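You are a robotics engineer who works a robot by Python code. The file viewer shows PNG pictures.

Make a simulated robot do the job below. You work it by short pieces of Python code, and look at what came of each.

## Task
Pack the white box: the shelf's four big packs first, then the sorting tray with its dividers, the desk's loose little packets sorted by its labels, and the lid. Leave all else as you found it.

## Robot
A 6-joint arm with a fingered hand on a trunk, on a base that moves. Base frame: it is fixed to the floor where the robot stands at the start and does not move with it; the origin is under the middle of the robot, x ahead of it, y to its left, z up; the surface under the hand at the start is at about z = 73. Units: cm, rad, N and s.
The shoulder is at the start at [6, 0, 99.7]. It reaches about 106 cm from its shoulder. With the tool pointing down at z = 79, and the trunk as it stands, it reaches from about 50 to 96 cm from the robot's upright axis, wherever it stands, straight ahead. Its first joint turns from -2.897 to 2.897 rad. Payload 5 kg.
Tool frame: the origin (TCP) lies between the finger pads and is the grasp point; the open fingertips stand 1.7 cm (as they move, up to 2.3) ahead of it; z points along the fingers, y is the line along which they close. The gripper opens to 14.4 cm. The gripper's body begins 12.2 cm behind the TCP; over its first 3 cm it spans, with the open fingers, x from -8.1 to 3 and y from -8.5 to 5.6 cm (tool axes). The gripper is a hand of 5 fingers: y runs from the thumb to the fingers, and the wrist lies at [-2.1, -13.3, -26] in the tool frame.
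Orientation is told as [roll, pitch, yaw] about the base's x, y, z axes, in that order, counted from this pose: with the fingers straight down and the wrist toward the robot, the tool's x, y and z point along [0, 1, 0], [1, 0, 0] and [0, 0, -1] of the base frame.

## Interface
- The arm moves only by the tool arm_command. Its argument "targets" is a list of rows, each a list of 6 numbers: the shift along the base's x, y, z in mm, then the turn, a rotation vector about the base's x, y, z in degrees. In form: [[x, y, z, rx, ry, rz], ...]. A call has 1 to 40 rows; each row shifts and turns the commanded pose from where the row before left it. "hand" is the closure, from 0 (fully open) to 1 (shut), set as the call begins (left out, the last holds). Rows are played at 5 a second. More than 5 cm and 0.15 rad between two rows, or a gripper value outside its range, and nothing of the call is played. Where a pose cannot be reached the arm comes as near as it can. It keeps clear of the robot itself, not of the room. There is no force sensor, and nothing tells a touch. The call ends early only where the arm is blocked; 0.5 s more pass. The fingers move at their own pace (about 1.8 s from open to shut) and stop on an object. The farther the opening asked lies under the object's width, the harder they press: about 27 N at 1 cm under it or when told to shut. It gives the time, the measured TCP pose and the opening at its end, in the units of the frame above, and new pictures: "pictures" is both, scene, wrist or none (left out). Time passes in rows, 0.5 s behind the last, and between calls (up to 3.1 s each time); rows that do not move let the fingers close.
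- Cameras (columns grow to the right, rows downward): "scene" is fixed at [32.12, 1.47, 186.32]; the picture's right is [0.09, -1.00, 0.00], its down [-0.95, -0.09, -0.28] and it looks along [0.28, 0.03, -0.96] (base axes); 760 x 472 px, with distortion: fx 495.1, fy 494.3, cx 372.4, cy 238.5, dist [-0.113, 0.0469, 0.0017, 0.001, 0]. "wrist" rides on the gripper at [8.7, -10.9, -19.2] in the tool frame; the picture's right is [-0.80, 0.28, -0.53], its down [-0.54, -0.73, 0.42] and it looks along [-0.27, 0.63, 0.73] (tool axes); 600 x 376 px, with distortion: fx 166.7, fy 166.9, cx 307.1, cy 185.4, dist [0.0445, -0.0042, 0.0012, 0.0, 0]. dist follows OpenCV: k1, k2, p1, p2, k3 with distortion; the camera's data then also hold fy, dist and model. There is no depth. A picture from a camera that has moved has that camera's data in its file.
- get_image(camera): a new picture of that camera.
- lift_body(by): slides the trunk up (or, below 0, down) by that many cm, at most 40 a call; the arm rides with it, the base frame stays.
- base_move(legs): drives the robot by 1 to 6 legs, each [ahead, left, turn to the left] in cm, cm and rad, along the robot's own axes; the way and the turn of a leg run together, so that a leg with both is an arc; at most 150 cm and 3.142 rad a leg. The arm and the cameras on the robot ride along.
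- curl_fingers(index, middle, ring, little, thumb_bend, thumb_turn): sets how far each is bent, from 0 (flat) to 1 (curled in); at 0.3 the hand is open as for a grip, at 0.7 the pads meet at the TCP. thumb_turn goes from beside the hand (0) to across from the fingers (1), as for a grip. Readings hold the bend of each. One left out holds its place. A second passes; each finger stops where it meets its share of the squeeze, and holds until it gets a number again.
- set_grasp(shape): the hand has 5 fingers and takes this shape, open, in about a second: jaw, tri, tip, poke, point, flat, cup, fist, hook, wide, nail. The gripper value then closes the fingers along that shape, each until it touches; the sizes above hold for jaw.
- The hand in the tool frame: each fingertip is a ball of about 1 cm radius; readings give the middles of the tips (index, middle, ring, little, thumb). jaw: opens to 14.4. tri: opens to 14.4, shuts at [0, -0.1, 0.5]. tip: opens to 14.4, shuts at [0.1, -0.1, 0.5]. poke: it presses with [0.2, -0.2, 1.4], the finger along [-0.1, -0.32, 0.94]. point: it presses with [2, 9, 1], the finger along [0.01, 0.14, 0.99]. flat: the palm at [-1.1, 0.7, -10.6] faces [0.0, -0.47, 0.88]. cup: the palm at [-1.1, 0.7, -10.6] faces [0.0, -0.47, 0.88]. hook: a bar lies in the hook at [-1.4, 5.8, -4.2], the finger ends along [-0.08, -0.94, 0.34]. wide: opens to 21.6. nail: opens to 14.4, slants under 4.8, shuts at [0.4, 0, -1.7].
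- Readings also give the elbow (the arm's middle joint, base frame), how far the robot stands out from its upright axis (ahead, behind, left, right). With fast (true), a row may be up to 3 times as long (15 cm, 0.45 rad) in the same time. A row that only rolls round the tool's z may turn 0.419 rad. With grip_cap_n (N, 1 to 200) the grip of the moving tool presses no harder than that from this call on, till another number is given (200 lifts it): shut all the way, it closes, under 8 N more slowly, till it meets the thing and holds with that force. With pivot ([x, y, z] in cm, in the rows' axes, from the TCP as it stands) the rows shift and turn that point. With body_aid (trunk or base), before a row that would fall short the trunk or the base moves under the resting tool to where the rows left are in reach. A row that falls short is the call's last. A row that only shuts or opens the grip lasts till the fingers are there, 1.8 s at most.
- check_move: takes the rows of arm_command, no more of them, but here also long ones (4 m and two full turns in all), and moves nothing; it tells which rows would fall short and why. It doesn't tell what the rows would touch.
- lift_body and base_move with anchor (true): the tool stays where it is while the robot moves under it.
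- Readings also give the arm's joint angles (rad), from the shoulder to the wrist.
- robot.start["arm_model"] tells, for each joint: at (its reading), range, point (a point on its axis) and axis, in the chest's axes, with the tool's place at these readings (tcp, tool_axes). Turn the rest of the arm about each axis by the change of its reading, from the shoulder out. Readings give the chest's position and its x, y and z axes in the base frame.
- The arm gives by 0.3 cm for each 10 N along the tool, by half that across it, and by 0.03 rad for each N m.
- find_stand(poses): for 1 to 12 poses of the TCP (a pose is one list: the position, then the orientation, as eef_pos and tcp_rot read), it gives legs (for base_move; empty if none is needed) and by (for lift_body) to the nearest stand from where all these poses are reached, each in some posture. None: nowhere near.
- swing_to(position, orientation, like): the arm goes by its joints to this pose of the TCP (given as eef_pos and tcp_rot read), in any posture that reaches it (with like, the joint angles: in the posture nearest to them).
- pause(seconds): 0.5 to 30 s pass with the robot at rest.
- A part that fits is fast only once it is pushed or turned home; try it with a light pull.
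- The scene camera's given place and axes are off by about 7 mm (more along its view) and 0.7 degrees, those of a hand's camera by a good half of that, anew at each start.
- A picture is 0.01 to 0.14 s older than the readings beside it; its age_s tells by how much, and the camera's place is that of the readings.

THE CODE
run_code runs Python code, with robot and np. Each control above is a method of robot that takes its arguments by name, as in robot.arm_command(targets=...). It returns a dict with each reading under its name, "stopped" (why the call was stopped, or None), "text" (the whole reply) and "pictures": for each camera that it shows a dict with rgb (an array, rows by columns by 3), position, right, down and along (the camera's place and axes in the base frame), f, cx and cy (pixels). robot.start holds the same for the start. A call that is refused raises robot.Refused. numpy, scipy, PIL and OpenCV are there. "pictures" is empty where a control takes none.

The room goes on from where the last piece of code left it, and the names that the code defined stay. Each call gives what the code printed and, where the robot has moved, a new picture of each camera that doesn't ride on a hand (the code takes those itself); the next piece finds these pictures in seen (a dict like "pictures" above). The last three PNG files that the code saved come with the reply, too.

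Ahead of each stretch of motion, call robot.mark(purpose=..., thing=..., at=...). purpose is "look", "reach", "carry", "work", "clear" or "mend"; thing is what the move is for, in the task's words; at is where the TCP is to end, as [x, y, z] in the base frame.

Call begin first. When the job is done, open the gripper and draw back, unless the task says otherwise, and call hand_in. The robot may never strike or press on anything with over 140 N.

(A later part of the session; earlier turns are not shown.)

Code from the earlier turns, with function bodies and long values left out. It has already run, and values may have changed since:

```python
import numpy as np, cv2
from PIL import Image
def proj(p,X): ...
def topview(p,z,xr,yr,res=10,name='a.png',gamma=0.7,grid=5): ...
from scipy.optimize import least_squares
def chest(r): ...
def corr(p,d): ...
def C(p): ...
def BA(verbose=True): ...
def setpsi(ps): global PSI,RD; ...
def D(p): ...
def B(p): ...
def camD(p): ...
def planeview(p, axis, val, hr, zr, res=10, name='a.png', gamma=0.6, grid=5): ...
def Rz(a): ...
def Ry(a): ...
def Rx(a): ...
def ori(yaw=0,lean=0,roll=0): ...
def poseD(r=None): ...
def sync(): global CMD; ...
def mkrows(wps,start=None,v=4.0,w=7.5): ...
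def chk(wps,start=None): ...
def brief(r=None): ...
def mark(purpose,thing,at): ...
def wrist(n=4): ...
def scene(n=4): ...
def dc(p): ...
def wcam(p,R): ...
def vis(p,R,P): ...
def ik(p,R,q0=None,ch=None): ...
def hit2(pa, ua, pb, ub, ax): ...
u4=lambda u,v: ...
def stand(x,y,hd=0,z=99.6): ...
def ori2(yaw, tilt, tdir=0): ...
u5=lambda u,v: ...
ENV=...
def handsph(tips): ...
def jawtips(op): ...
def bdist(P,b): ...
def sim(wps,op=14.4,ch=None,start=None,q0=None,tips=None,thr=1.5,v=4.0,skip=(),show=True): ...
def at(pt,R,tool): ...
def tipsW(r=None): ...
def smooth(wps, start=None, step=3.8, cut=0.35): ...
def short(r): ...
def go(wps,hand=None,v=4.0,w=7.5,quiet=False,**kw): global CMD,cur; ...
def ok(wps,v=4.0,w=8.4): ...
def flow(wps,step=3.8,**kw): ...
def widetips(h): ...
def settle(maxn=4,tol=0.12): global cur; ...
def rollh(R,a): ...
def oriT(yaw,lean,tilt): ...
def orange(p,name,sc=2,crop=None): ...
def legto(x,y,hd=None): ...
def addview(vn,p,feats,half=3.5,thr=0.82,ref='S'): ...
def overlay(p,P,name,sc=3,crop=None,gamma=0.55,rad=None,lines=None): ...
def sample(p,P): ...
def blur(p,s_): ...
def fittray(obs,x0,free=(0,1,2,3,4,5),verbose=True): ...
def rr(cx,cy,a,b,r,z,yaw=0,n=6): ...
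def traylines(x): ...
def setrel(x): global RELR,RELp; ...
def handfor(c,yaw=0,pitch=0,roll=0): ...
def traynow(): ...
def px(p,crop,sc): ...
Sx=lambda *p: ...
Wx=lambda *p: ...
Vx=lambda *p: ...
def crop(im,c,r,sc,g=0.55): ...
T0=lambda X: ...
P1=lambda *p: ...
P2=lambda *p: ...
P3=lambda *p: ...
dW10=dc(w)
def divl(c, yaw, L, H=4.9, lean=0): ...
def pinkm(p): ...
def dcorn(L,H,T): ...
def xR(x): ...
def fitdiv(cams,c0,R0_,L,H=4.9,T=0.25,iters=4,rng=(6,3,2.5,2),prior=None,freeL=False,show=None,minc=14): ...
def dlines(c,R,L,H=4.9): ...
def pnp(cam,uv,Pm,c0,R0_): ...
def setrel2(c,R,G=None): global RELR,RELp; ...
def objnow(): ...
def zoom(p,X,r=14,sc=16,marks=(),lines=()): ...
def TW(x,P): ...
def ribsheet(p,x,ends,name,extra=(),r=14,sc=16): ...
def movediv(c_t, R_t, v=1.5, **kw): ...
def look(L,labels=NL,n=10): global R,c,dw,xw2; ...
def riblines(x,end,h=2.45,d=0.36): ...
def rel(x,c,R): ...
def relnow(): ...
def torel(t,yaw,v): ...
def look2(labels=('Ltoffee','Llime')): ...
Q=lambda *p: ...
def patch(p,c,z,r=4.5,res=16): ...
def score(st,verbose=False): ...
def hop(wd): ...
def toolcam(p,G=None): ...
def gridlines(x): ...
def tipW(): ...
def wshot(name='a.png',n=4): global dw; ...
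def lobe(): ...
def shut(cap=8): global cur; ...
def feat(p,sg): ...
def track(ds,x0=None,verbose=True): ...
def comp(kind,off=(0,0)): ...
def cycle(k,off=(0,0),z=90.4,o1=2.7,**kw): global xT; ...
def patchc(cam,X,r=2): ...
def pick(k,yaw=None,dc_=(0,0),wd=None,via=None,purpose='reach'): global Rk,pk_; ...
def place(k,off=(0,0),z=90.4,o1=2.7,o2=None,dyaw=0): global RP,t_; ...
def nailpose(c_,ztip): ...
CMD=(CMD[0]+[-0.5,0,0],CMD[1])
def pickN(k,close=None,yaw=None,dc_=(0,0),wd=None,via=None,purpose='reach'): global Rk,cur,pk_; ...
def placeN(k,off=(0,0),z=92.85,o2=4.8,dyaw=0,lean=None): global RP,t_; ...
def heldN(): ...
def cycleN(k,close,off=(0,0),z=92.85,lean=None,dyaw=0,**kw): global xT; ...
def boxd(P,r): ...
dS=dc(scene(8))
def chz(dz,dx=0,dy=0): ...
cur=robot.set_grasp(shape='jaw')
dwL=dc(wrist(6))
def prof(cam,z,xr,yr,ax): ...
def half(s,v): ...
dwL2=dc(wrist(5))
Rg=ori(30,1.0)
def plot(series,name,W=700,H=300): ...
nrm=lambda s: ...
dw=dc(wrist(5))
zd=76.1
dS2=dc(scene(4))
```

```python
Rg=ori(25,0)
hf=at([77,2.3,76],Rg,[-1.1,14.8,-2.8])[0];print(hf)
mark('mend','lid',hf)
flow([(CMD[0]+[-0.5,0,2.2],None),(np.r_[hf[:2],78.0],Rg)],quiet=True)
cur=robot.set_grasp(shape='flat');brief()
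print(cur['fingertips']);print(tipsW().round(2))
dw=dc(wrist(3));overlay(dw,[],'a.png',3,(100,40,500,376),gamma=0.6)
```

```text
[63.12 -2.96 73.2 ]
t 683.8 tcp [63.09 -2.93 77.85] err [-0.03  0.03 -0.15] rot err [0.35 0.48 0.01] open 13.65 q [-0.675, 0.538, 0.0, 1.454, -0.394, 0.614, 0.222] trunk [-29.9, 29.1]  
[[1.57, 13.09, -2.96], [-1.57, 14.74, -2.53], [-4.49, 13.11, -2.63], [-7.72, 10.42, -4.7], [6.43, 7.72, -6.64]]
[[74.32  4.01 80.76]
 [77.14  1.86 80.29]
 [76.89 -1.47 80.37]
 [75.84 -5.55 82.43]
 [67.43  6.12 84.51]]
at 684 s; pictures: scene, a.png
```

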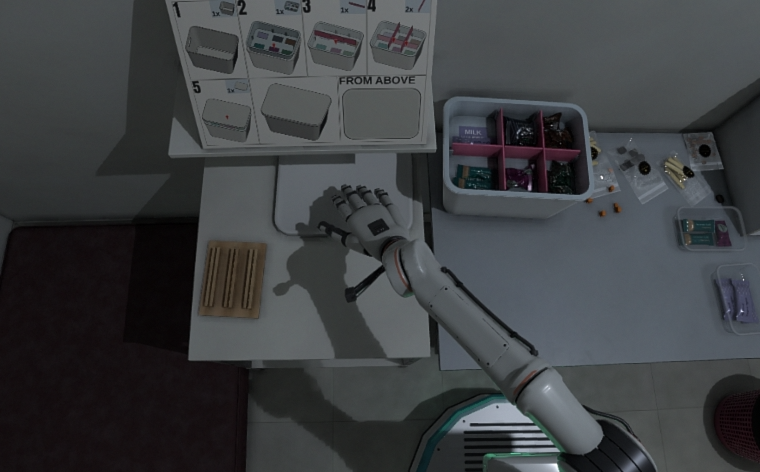

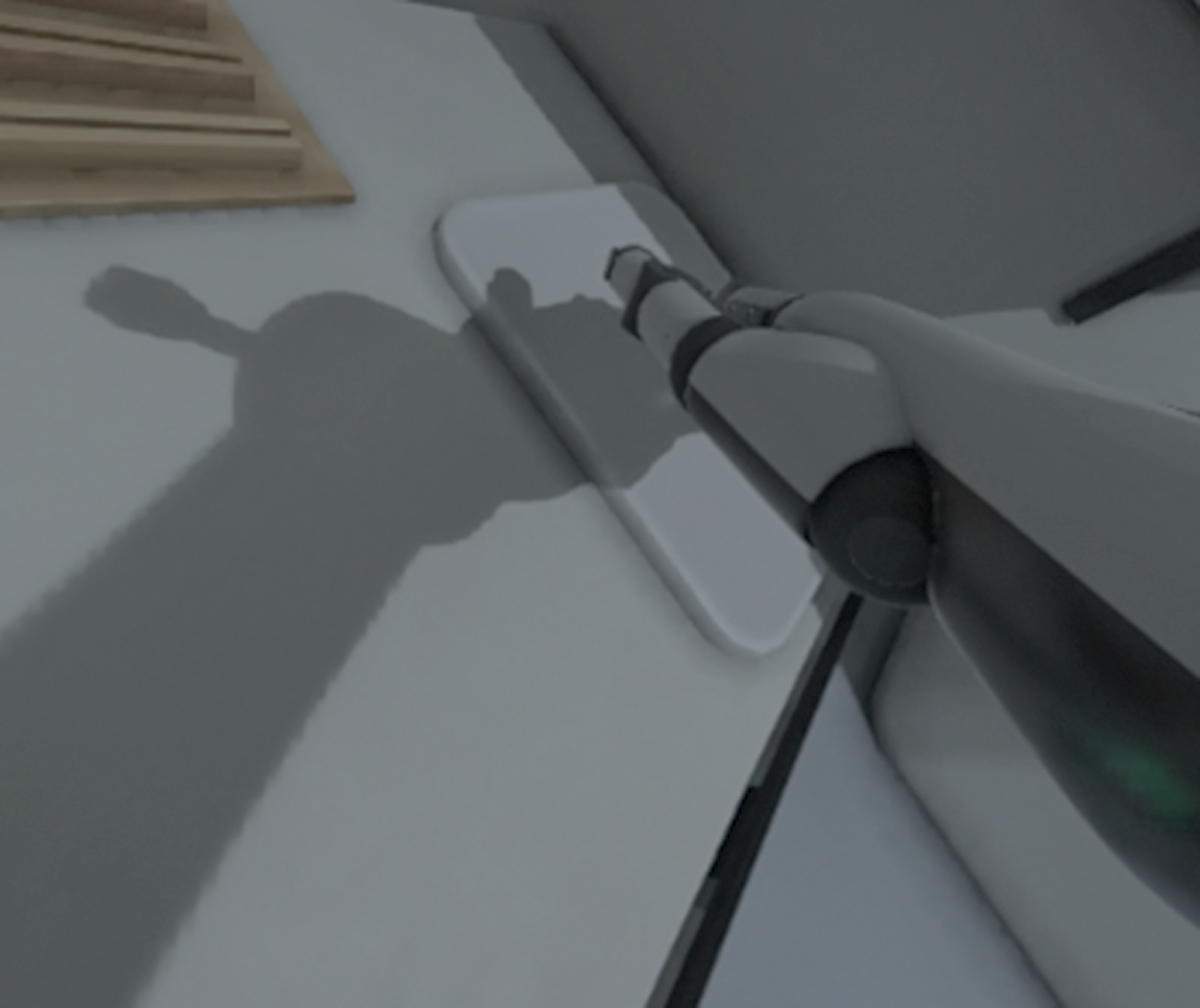

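```python
FT=np.array([-1.57,14.74,-2.53]);Rg=ori(25,0,-3)
hf=at([77.9,2.9,75.95-0.9],Rg,FT)[0];print(hf)
go([(hf+[0,0,1.8],Rg,1.5),(hf,Rg,0.6)]);print(tipsW().round(2)[:3])
mark('work','lid',hf+[-35.3,-4,0])
go([(hf+[-0.6,-0.3,0],Rg,0.7),(hf+[-6,-3,0],Rg,1.4)])
print(cur['fingertips']);print(tipsW().round(2)[:3])
dS2=dc(scene(4));topview(dS2,75,(28,90),(-28,40),res=14,name='a.png',gamma=0.6,grid=5);
```

```text
[63.93 -2.03 72.44]
t 685.5 tcp [63.96 -1.94 72.48] err [0.03 0.09 0.04] rot err [ 0.4  -0.26  0.13] open 0.0 q [-0.703, 0.634, 0.0, 1.442, -0.55, 0.539, 0.396] trunk [-29.9, 29.1]  
[[75.54  5.53 75.95]
 [78.29  3.28 75.65]
 [78.44 -0.09 76.24]]
t 687.1 tcp [58.09 -4.98 72.6 ] err [0.16 0.05 0.16] rot err [ 0.47 -0.54  0.01] open 0.0 q [-0.73, 0.466, 0.0, 1.709, -0.661, 0.445, 0.585] trunk [-29.9, 29.1]  
[[1.68, 13.68, -3.46], [-1.45, 15.13, -2.82], [-4.64, 13.92, -3.44], [-7.84, 10.65, -5.2], [5.82, 8.11, -6.74]]
[[69.67  2.46 76.14]
 [72.32  0.22 75.67]
 [72.55 -3.16 76.43]]
at 687 s; pictures: scene, a.png
```

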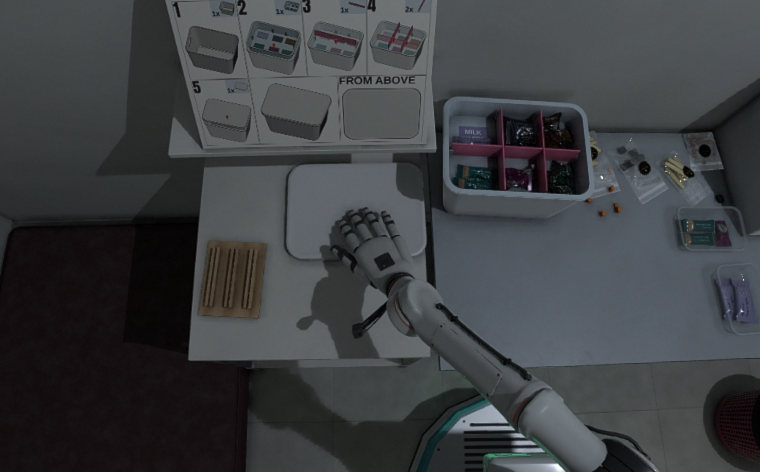

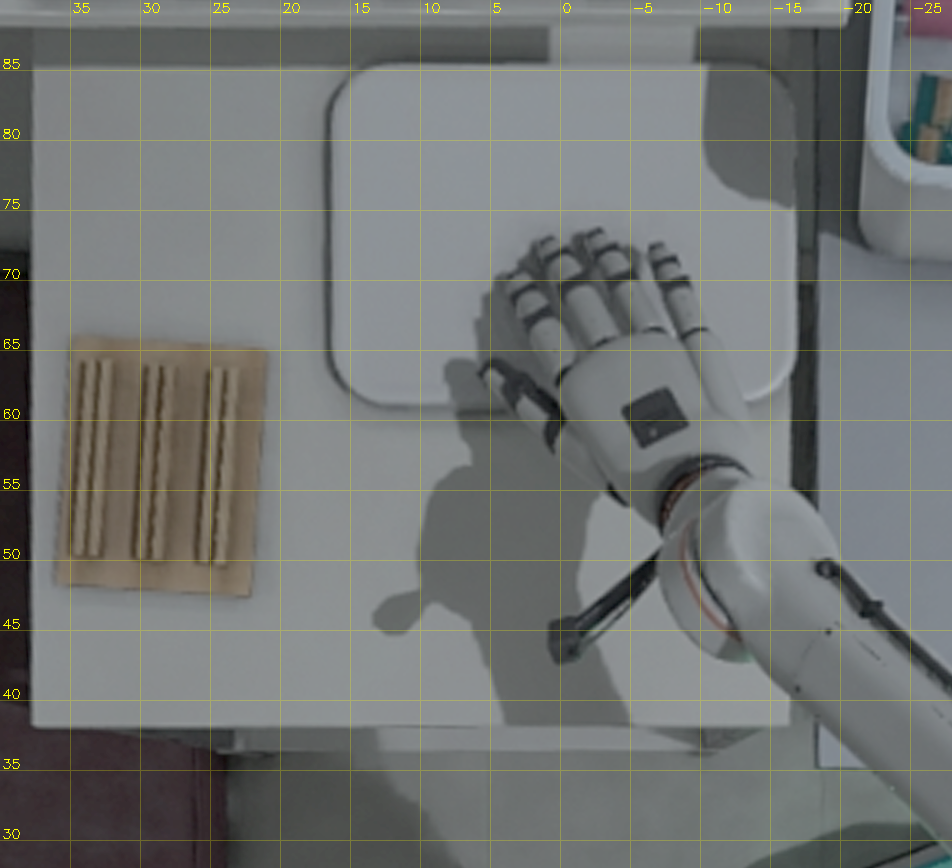

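```python
he=CMD[0]+[-29.8,-0.8,0]
_,qe=sim([(he,Rg)],skip=tuple(ENV))
if ok([(he,Rg,2.5)]) and qe[3]<2.5:
    go([(CMD[0]+[-1.2,0,0],Rg,1.2),(he+[1.5,0,0],Rg,2.5),(he,Rg,1.0)])
    print(tipsW().round(2)[:3])
    dS2=dc(scene(4));topview(dS2,75,(15,77),(-28,40),res=14,name='a.png',gamma=0.6,grid=5);
    dw=dc(wrist(4));overlay(dw,[],'b.png',3,(100,40,500,376),gamma=0.6)
```

```text
0 [28.13 -5.83 72.44] err 0.0 dq 0.13 min|q6| 0.45 [-1.25  0.02  0.    2.31 -1.16  0.67  1.38] {}
t 690.4 tcp [28.1  -5.88 72.26] err [-0.04 -0.05 -0.18] rot err [ 0.3  -0.18 -0.16] open 0.0 q [-1.253, 0.026, 0.0, 2.309, -1.164, 0.67, 1.396] trunk [-29.9, 29.1]  
[[39.72  1.54 75.7 ]
 [42.34 -0.86 75.24]
 [42.59 -4.09 75.99]]
at 690 s; pictures: scene, a.png, b.png
```

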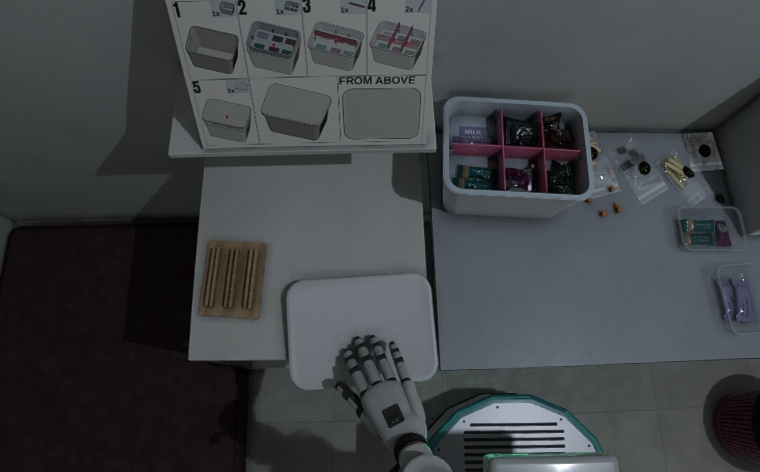

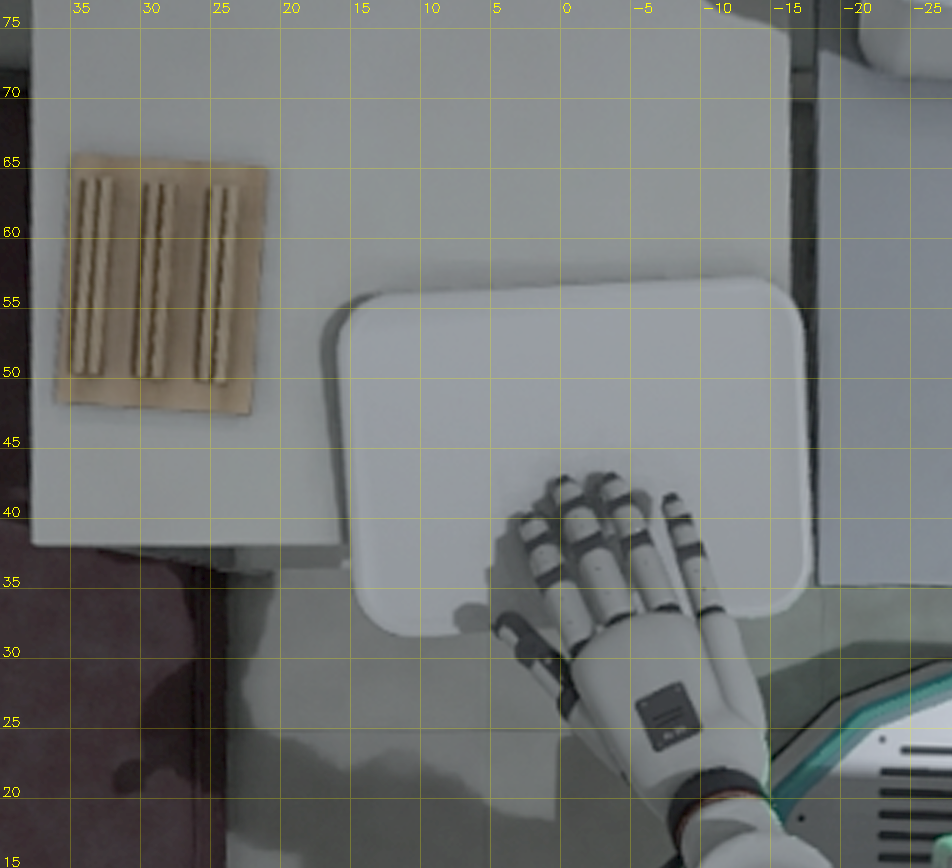

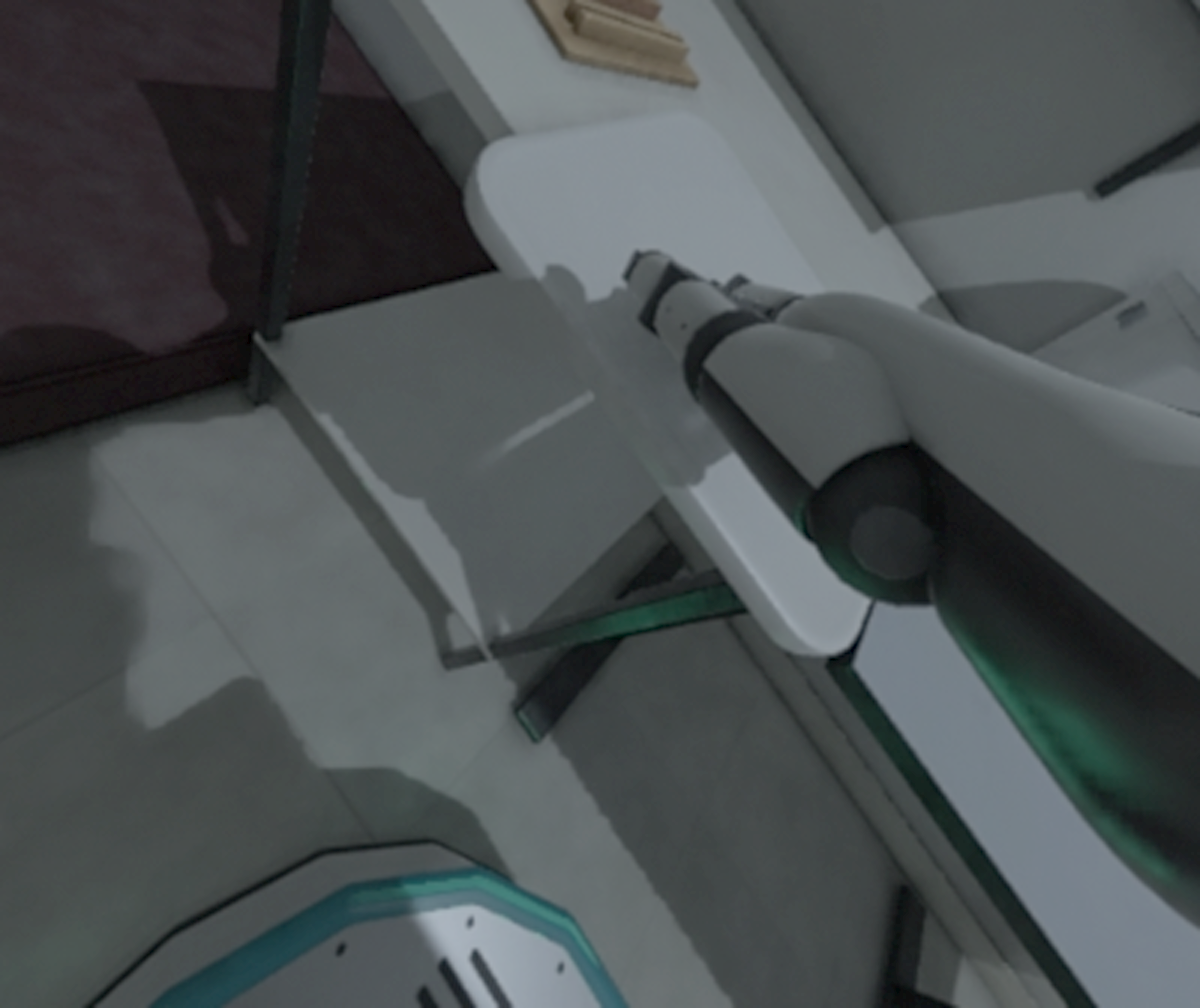

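```python
ENV['lid']=(31.5,58,-18.5,15.8,72,76.5)
flt=cur['fingertips']
p0=CMD[0]+[-0.9,0,0]
RB=ori(183,-90)
wT=[(p0,Rg),(p0+[-0.3,0.3,3],Rg),(np.array([24,-1,82]),ori(70,-10)),(np.array([21,0,81]),ori(135,-45)),(np.array([22,-1.6,74.5]),RB)]
sT,qT=sim(wT,tips=flt,thr=3)
sw=[(p0,Rg,0.9)]+smooth(wT[1:],(p0,Rg),3.9);print(len(sw),ok(sw))
print(chest(cur)[0],{k:v for k,v in cur.items() if 'stand' in k or 'elbow' in k})
```

```text
0 [27.23 -5.83 72.44] err 0.0 dq 0.02 min|q6| 0.69 [-1.27  0.01  0.    2.32 -1.16  0.69  1.39] {'side': (0.8, 'tip1'), 'lid': (-2.2, 'tip1')}
1 [26.93 -5.53 75.44] err 0.0 dq 0.13 min|q6| 0.75 [-1.28 -0.04  0.    2.29 -1.08  0.75  1.27] {'lid': (0.8, 'tip1')}
2 [24. -1. 82.] err 0.0 dq 0.27 min|q6| 0.62 [-1.12 -0.02  0.    2.04 -0.1   0.76 -0.4 ] {'lid': (1.4, 'tip1')}
3 [21.  0. 81.] err 0.0 dq 0.12 min|q6| 0.85 [-1.38  0.38  0.    1.57 -0.56  1.51 -1.41] {}
4 [22.  -1.6 74.5] err 0.0 dq 0.12 min|q6| 1.32 [-1.77  0.46  0.    2.04 -1.45  1.33 -1.08] {}
28 True
[  2.98 -46.8   88.76] {'elbow': [10.08, -42.02, 124.18], 'stands out': [45.3, 31.9, 53.1, 31.9]}
at 690 s; pictures: scene
```

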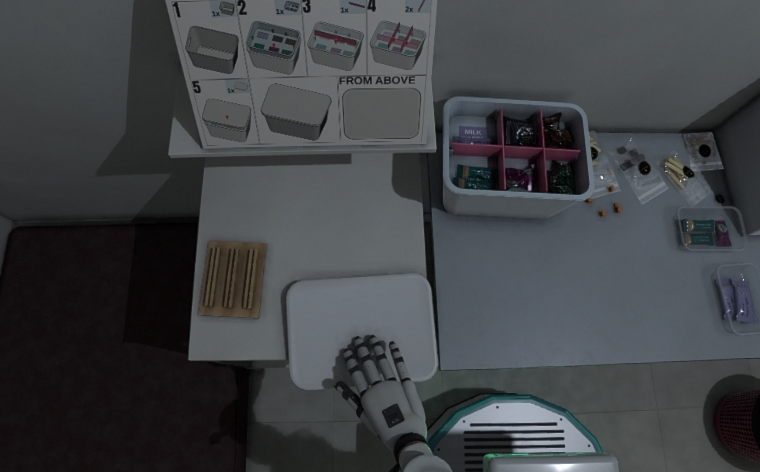

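```python
mark('reach','lid',[34.8,-1.6,74])
go(sw,w=8.4)
cur=robot.set_grasp(shape='jaw');brief();print(cur['fingertips'])
dS2=dc(scene(6));topview(dS2,75,(15,77),(-28,40),res=14,name='a.png',gamma=0.6,grid=5);
dw=dc(wrist(6));overlay(dw,[],'b.png',3,(100,40,500,376),gamma=0.6)
```

```text
t 697.1 tcp [22.16 -1.46 74.5 ] err [ 0.16  0.14 -0.  ] rot err [-0.21 -0.4  -0.36] open 0.0 q [-1.763, 0.476, 0.0, 2.032, -1.454, 1.335, -1.087] trunk [-29.9, 29.1]  
t 698.0 tcp [22.12 -1.47 74.46] err [ 0.12  0.13 -0.04] rot err [-0.33 -0.45 -0.18] open 13.67 q [-1.763, 0.476, 0.0, 2.032, -1.454, 1.335, -1.087] trunk [-29.9, 29.1]  
[[0.82, 8.27, 0.43], [-1.52, 8.64, 0.53], [-3.89, 8.53, 0.06], [-6.41, 8.46, -2.96], [1.23, -7.48, 0.56]]
at 698 s; pictures: scene, a.png, b.png
```

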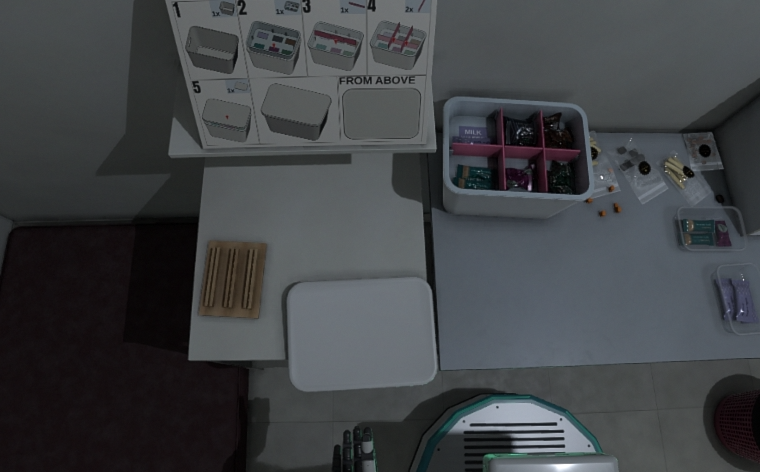

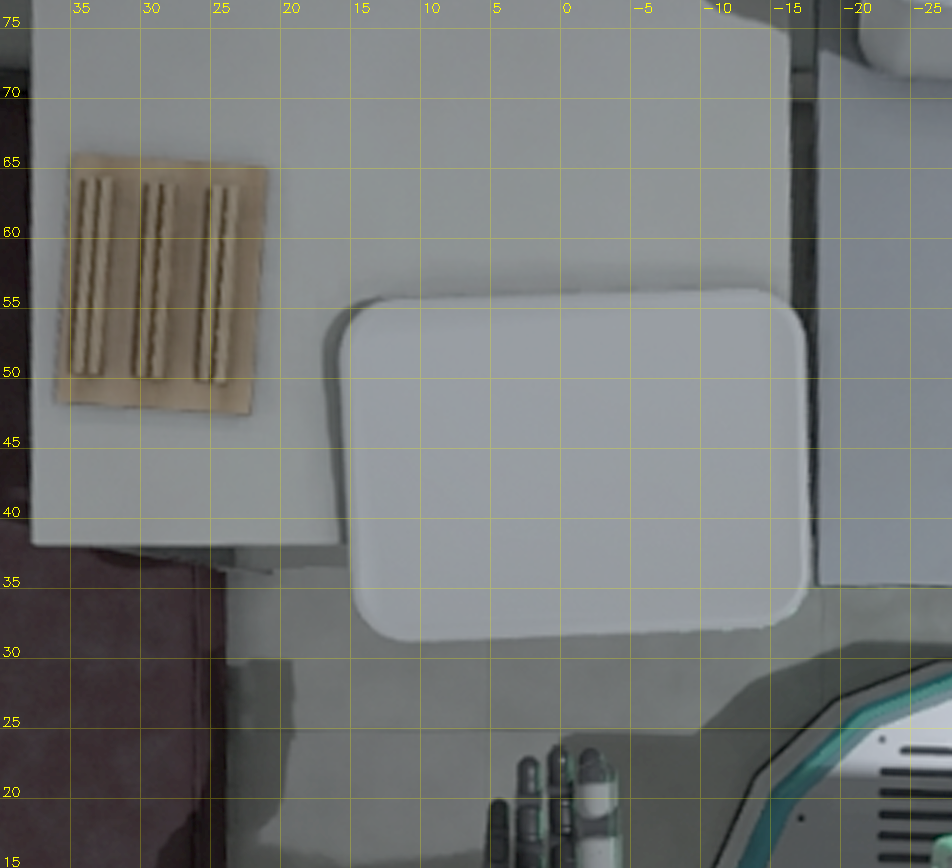

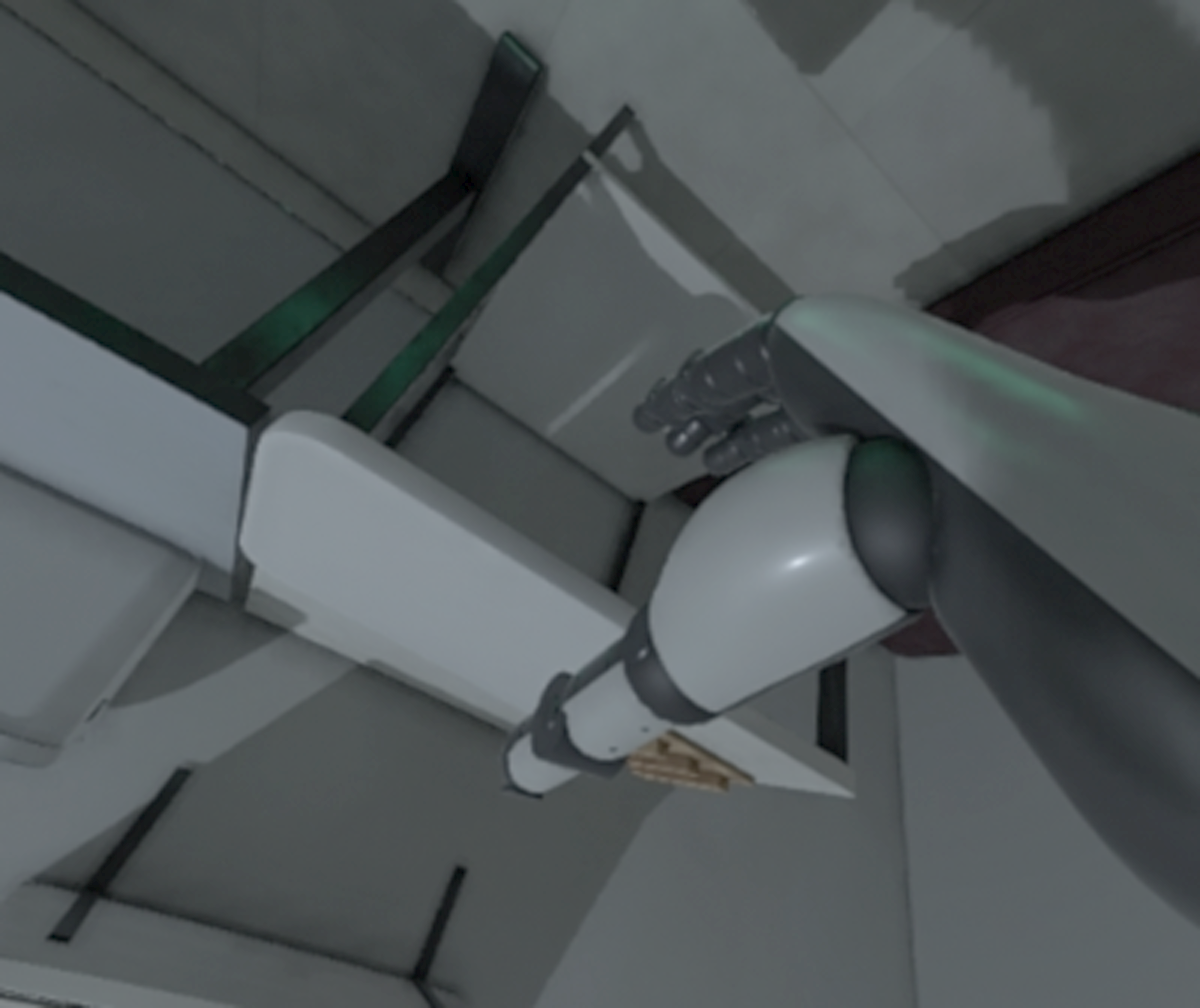

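```python
def faceview(cam,o,u,w,ur,wr,res,name,gamma=0.6,grid=1):
    us=np.arange(ur[0],ur[1],1/res);ws=np.arange(wr[1],wr[0],-1/res);Wg,Ug=np.meshgrid(ws,us,indexing='ij')
    P=np.array(o,float)+Ug[...,None]*np.array(u,float)+Wg[...,None]*np.array(w,float)
    uv=np.array(proj(cam,P.reshape(-1,3))).reshape(*Ug.shape,-1).astype(np.float32)
    out=cv2.remap(cam['rgb'],uv[...,0],uv[...,1],cv2.INTER_CUBIC).astype(float);out=(255*(out/np.percentile(out,99.5)).clip(0,1)**gamma).astype(np.uint8)
    if grid:
        ov=out.copy()
        for g in np.arange(np.ceil(wr[0]),wr[1],grid):
            r=int(round((wr[1]-g)*res));cv2.line(ov,(0,r),(ov.shape[1],r),(255,255,0),1)
        for g in np.arange(np.ceil(ur[0]/5)*5,ur[1],5):
            c=int(round((g-ur[0])*res));cv2.line(ov,(c,0),(c,ov.shape[0]),(255,255,0),1)
        out=cv2.addWeighted(out,0.8,ov,0.2,0)
        for g in np.arange(np.ceil(wr[0]),wr[1],grid): cv2.putText(out,'%g'%g,(2,int(round((wr[1]-g)*res))-2),0,0.4,(255,255,0),1)
        for g in np.arange(np.ceil(ur[0]/5)*5,ur[1],5): cv2.putText(out,'%g'%g,(int(round((g-ur[0])*res))+2,12),0,0.4,(255,255,0),1)
    if name: Image.fromarray(out).save(name)
    return out
a=faceview(dw,[32.3,-2,0],Rz(2)@[0,-1,0],[0,0,1],(-20,25),(68,80),28,None,1.0)
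b=faceview(dw,[38.8,-2,0],[0,-1,0],[0,0,1],(-20,25),(68,80),28,None,1.0)
Image.fromarray(np.vstack([a,b])).save('a.png')
```

```text
at 698 s; pictures: a.png
```

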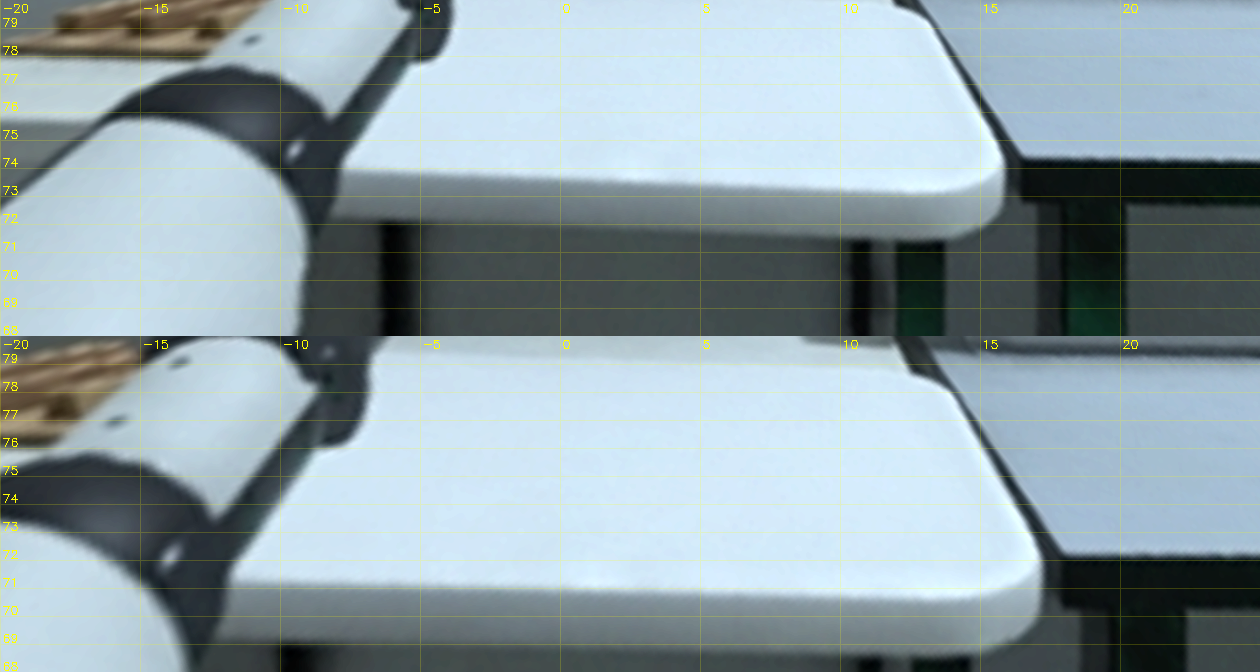

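```python
RG=Rx(-3)@ori(172,-94)
pg=np.array([35.5,-2.9,73.85])
w_=[(pg+[-6,0,0],RG),(pg,RG)]
sim(w_,op=6.5,skip=('lid',),thr=3)
sw=smooth(w_,None,2.0);assert ok(sw)
go(sw,hand=hop(6.6),grip_cap_n=30)
print(cur['fingertips']);print(tipsW().round(2))
dS2=dc(scene(4));topview(dS2,74,(22,60),(-22,20),res=22,name='a.png',gamma=0.6,grid=5);
dw=dc(wrist(4));overlay(dw,[],'b.png',5,(220,130,400,320),gamma=0.6)
```

```text
0 [29.5  -2.9  73.85] err 0.0 dq 0.08 min|q6| 1.38 [-1.61  0.59  0.    1.91 -1.5   1.44 -1.14] {}
1 [35.5  -2.9  73.85] err 0.0 dq 0.06 min|q6| 1.37 [-1.49  0.6   0.    1.9  -1.55  1.37 -1.15] {'side': (-0.3, 'tip1')}
t 700.9 tcp [35.53 -2.76 73.77] err [ 0.03  0.14 -0.08] rot err [-0.19 -0.05  0.05] open 6.51 q [-1.491, 0.614, 0.0, 1.888, -1.553, 1.375, -1.161] trunk [-29.9, 29.1]  
[[0.89, 4.19, 0.62], [-1.6, 4.29, 0.52], [-3.88, 4.45, -0.03], [-6.01, 4.69, -1.78], [-0.04, -4.39, 0.53]]
[[36.31 -4.   69.7 ]
 [36.56 -1.53 69.45]
 [36.34  0.79 69.12]
 [34.93  3.12 68.63]
 [35.75 -2.5  78.18]]
at 701 s; pictures: scene, a.png, b.png
```

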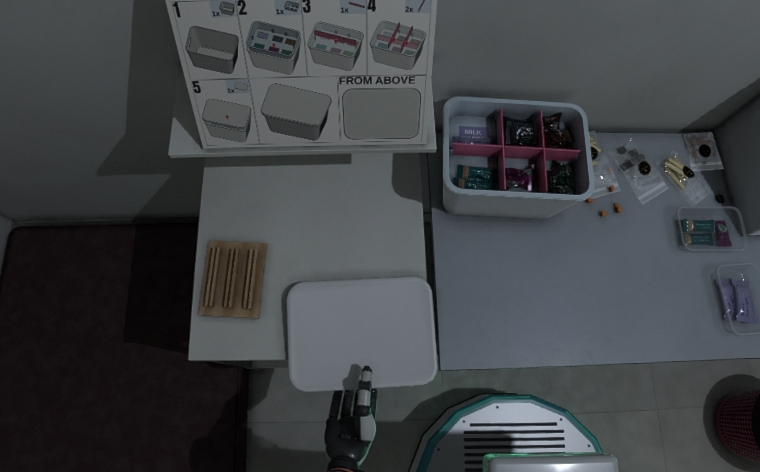

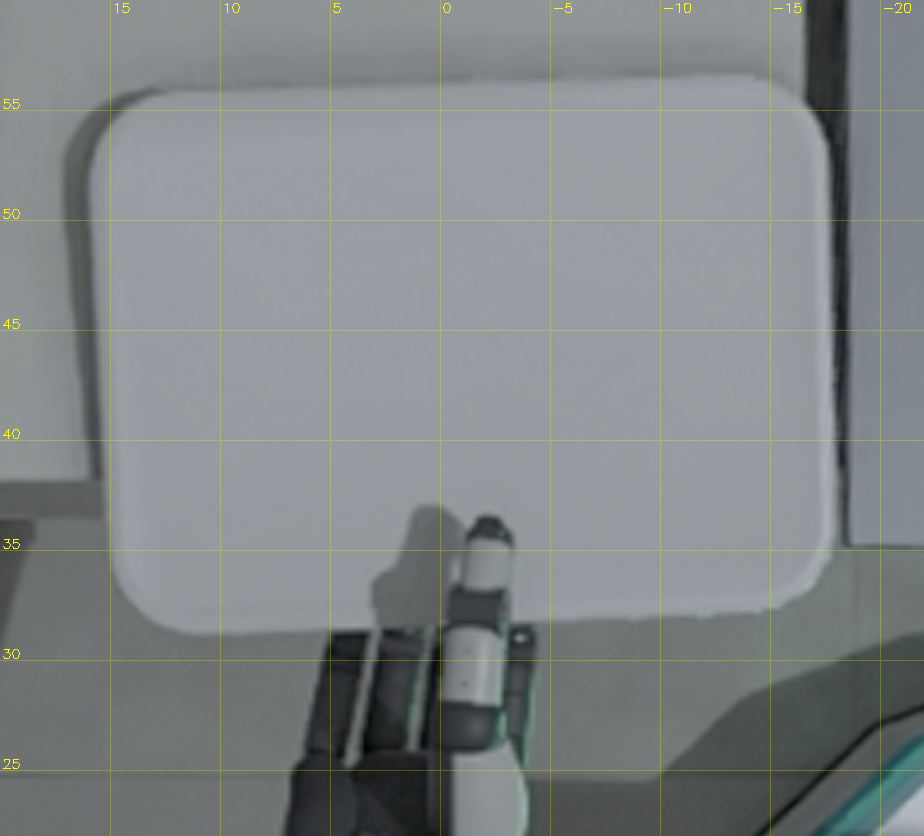

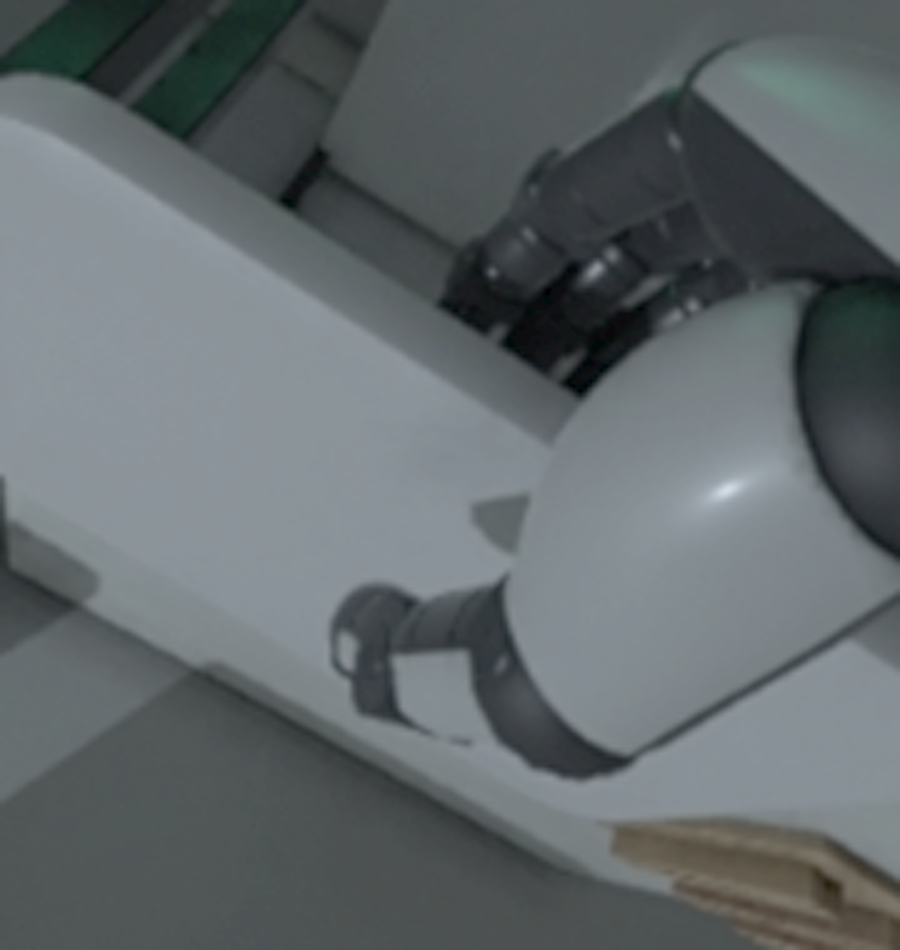

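```python
dS_l0=dS2;dw_l0=dw;P_l0=poseD(cur)
go([(None,None)]*5,hand=1.0,grip_cap_n=40)
print(cur['fingertips'])
dw=dc(wrist(3));overlay(dw,[],'c.png',3,(100,100,450,376),gamma=0.6)
mark('carry','lid',[73,-36,95.5])
go([(pg+[0,0,1.0],RG,0.5),(pg+[0,0,4.0],RG,1.0)])
print(cur['fingertips'])
dS2=dc(scene(4));topview(dS2,77,(22,60),(-22,20),res=22,name='a.png',gamma=0.6,grid=5);
dw=dc(wrist(4));overlay(dw,[],'b.png',3,(100,100,450,376),gamma=0.6)
```

```text
t 704.3 tcp [35.52 -2.76 73.79] err [ 0.02  0.14 -0.06] rot err [-0.34 -0.38 -0.06] open 0.01 q [-1.491, 0.614, 0.0, 1.887, -1.557, 1.377, -1.159] trunk [-29.9, 29.1]  
[[0.85, 0.79, 0.51], [-1.58, 0.69, 0.44], [-3.88, 0.41, -0.02], [-6.03, 0.54, -1.75], [0.05, -1.27, 0.39]]
t 705.8 tcp [35.37 -2.68 77.73] err [-0.13  0.22 -0.12] rot err [ 0.06 -0.2  -0.28] open 0.01 q [-1.492, 0.536, 0.0, 1.888, -1.538, 1.419, -1.244] trunk [-29.9, 29.1]  
[[0.85, 0.79, 0.51], [-1.58, 0.69, 0.44], [-3.94, 0.27, 0.07], [-6.03, 0.54, -1.75], [0.05, -1.27, 0.39]]
at 706 s; pictures: scene, c.png, a.png, b.png
```

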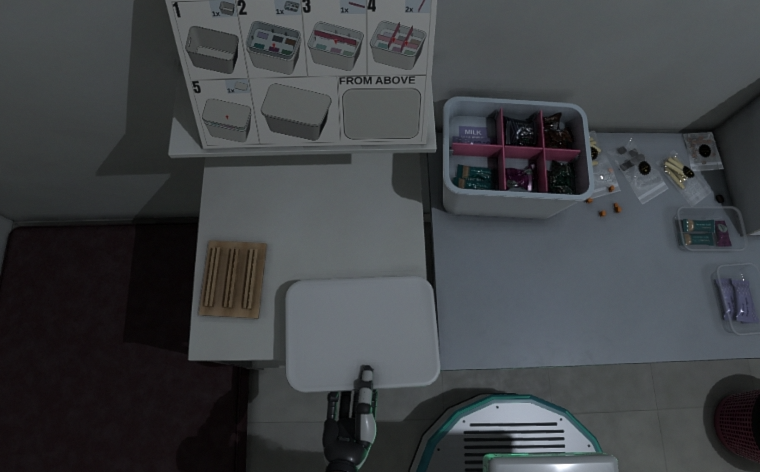

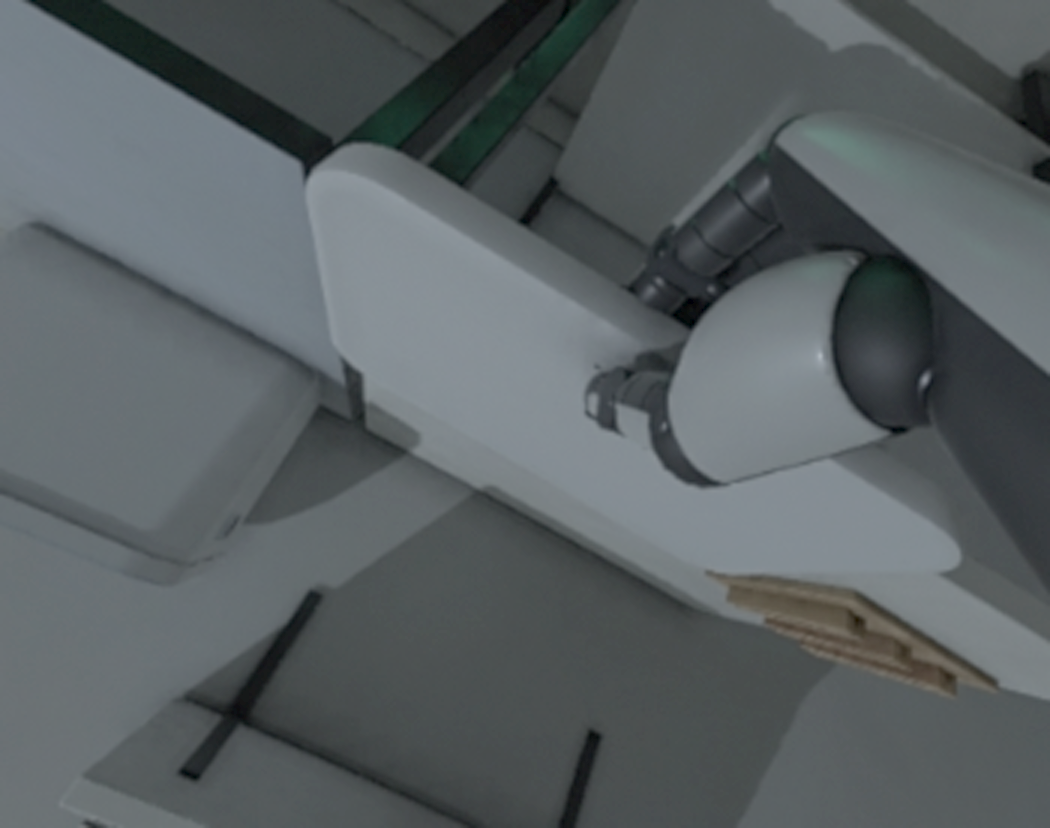

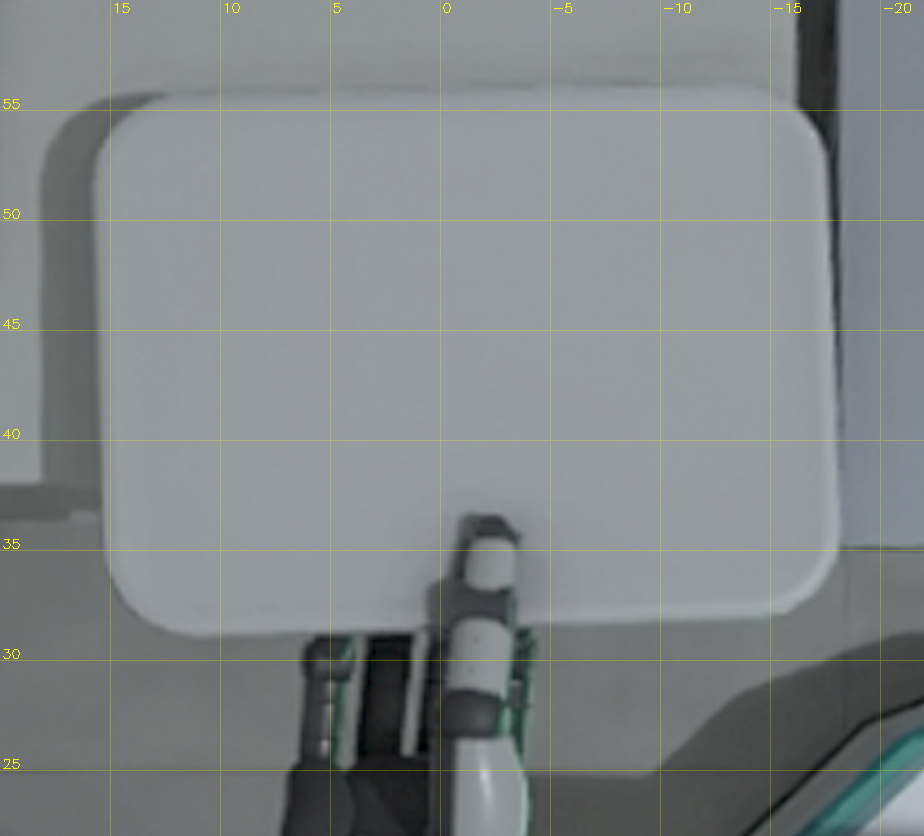

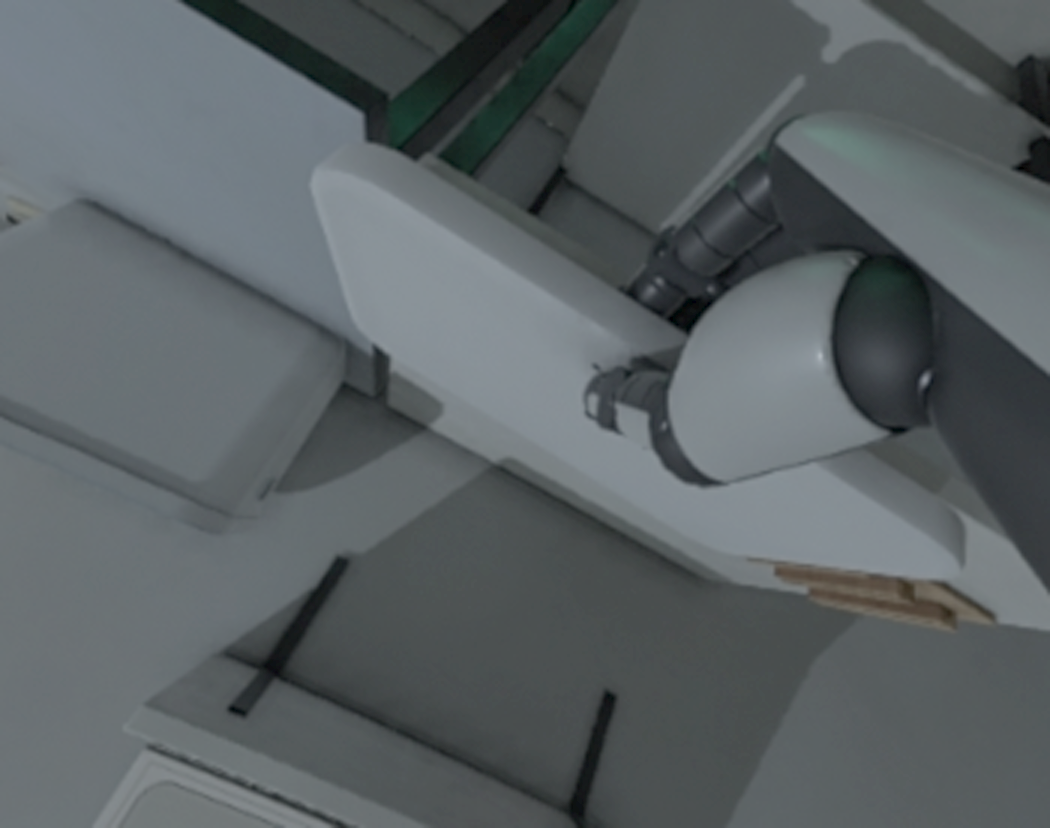

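```python
from scipy.ndimage import map_coordinates,gaussian_filter
from scipy.spatial import ConvexHull
def ring(a,b,r,n=12,m=7):
    P=[]
    for (sx,sy),t0 in zip(((1,1),(-1,1),(-1,-1),(1,-1)),(0,90,180,270)):
        for t in np.radians(np.linspace(t0,t0+90,m)): P.append([sx*(a-r)+r*np.cos(t),sy*(b-r)+r*np.sin(t),np.cos(t),np.sin(t)])
    P=np.array(P);out=[]
    for i in range(4):
        out+=list(P[i*m:(i+1)*m]);A=P[(i+1)*m-1];B_=P[((i+1)*m)%(4*m)]
        out+=[A+(B_-A)*t for t in np.linspace(0,1,n+2)[1:-1]]
    return np.array(out)
def lidR(x): return Rz(x[5])@Ry(x[4])@Rx(x[3])
def lidsil(x,cam,dim,fil=0.35,h=1.75):
    # silhouette points of the lid (top centre x[:3]) as seen from cam, with outward neighbours
    G=ring(*dim);R=lidR(x);c=(np.array(cam['position'])-x[:3])@R;v=c-np.c_[G[:,:2],np.zeros(len(G))];vn=(v[:,:2]*G[:,2:]).sum(1);vz=v[:,2]
    ang=np.arctan2(-vn,vz);facing=vn>0
    ins=np.where(facing,0,fil*(1-np.cos(ang)));z=np.where(facing,-h,-fil+fil*np.sin(ang))
    L=np.c_[G[:,:2]-G[:,2:]*ins[:,None],z];T=np.c_[-G[:,3],G[:,2],np.zeros(len(G))]
    return L@R.T+x[:3],(L+0.2*T)@R.T+x[:3]
def edges(cam,x,dim,rng,mask=None,sig=0.7):
    P,P2=lidsil(x,cam,dim);u=np.array(proj(cam,P))[:,:2];t=np.array(proj(cam,P2))[:,:2]-u;t/=np.linalg.norm(t,axis=1)[:,None];n=np.c_[t[:,1],-t[:,0]]
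    im=[gaussian_filter(np.log(cam['rgb'][...,i].astype(float)+6),sig) for i in range(3)];s_=np.arange(-rng,rng+.01,0.25);out=[]
    for i in range(len(u)):
        if mask is not None and not mask(u[i],P[i]): continue
        pts=u[i]+s_[:,None,None]*n[i]+np.array([-1.5,0,1.5])[None,:,None]*t[i]
        pr=np.array([map_coordinates(m_,[pts[...,1],pts[...,0]],order=1,mode='nearest').mean(1) for m_ in im]);g=np.linalg.norm(np.gradient(pr,axis=1),axis=0)*4
        j=(g*np.exp(-0.5*(s_/(rng*0.8))**2)).argmax()
        if 0<j<len(s_)-1 and g[j]>0.035:
            w_=g[max(0,j-3):j+4]**2;out.append((i,u[i]+(s_[max(0,j-3):j+4]@w_/w_.sum())*n[i],n[i],g[j]))
    return out
def lidfit(x0,cams,dim,free=(0,1,2,3,4,5),freedim=False,rngs=(4,2.5,1.8),wts=None,masks=None,prior=None):
    x=np.array(x0,float);dim=np.array(dim,float);free=list(free)
    for rg in rngs:
        E=[edges(c,x,dim,rg,masks[k] if masks else None) for k,c in enumerate(cams)]
        def f(y):
            xx=x.copy();xx[free]=y[:len(free)];dd=y[len(free):] if freedim else dim;r=[]
            for k,(c,e) in enumerate(zip(cams,E)):
                u=np.array(proj(c,lidsil(xx,c,dd)[0]))[:,:2];r+=[(wts[k] if wts else 1)*((u[i]-p)@n) for i,p,n,g in e]
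            if prior is not None: r+=list(prior(xx))
            return np.array(r)
        so=least_squares(f,np.r_[x[free],dim] if freedim else x[free],loss='soft_l1',f_scale=0.4)
        x[free]=so.x[:len(free)]
        if freedim: dim=so.x[len(free):]
    print('lid',x.round(2),dim.round(2),'n',[len(e) for e in E],'med',np.median(abs(so.fun)).round(2));return x,dim
x_,dim=lidfit([79.2,2.9,74.9,0,0,-1.3],[dS],(12.3,16.65,3.8),free=(0,1,5),masks=[lambda u,P:P[0]<87])
x0_,dim=lidfit([43.9,-1.2,74.8,1.8,-4.4,2],[dS_l0],(12.3,16.65,3.8),free=(0,1,5),freedim=True,masks=[lambda u,P:not(P[0]<35 and -6<P[1]<7)])
overlay(dS_l0,list(lidsil(x0_,dS_l0,dim)[0]),'a.png',6,(270,260,455,405),gamma=0.6)
```

```text
lid [79.93  2.5  74.9   0.    0.   -1.54] [12.3  16.65  3.8 ] n [49] med 0.1
lid [43.77 -1.27 74.8   1.8  -4.4   2.04] [12.15 16.66  4.23] n [69] med 0.08
at 706 s; pictures: a.png
```

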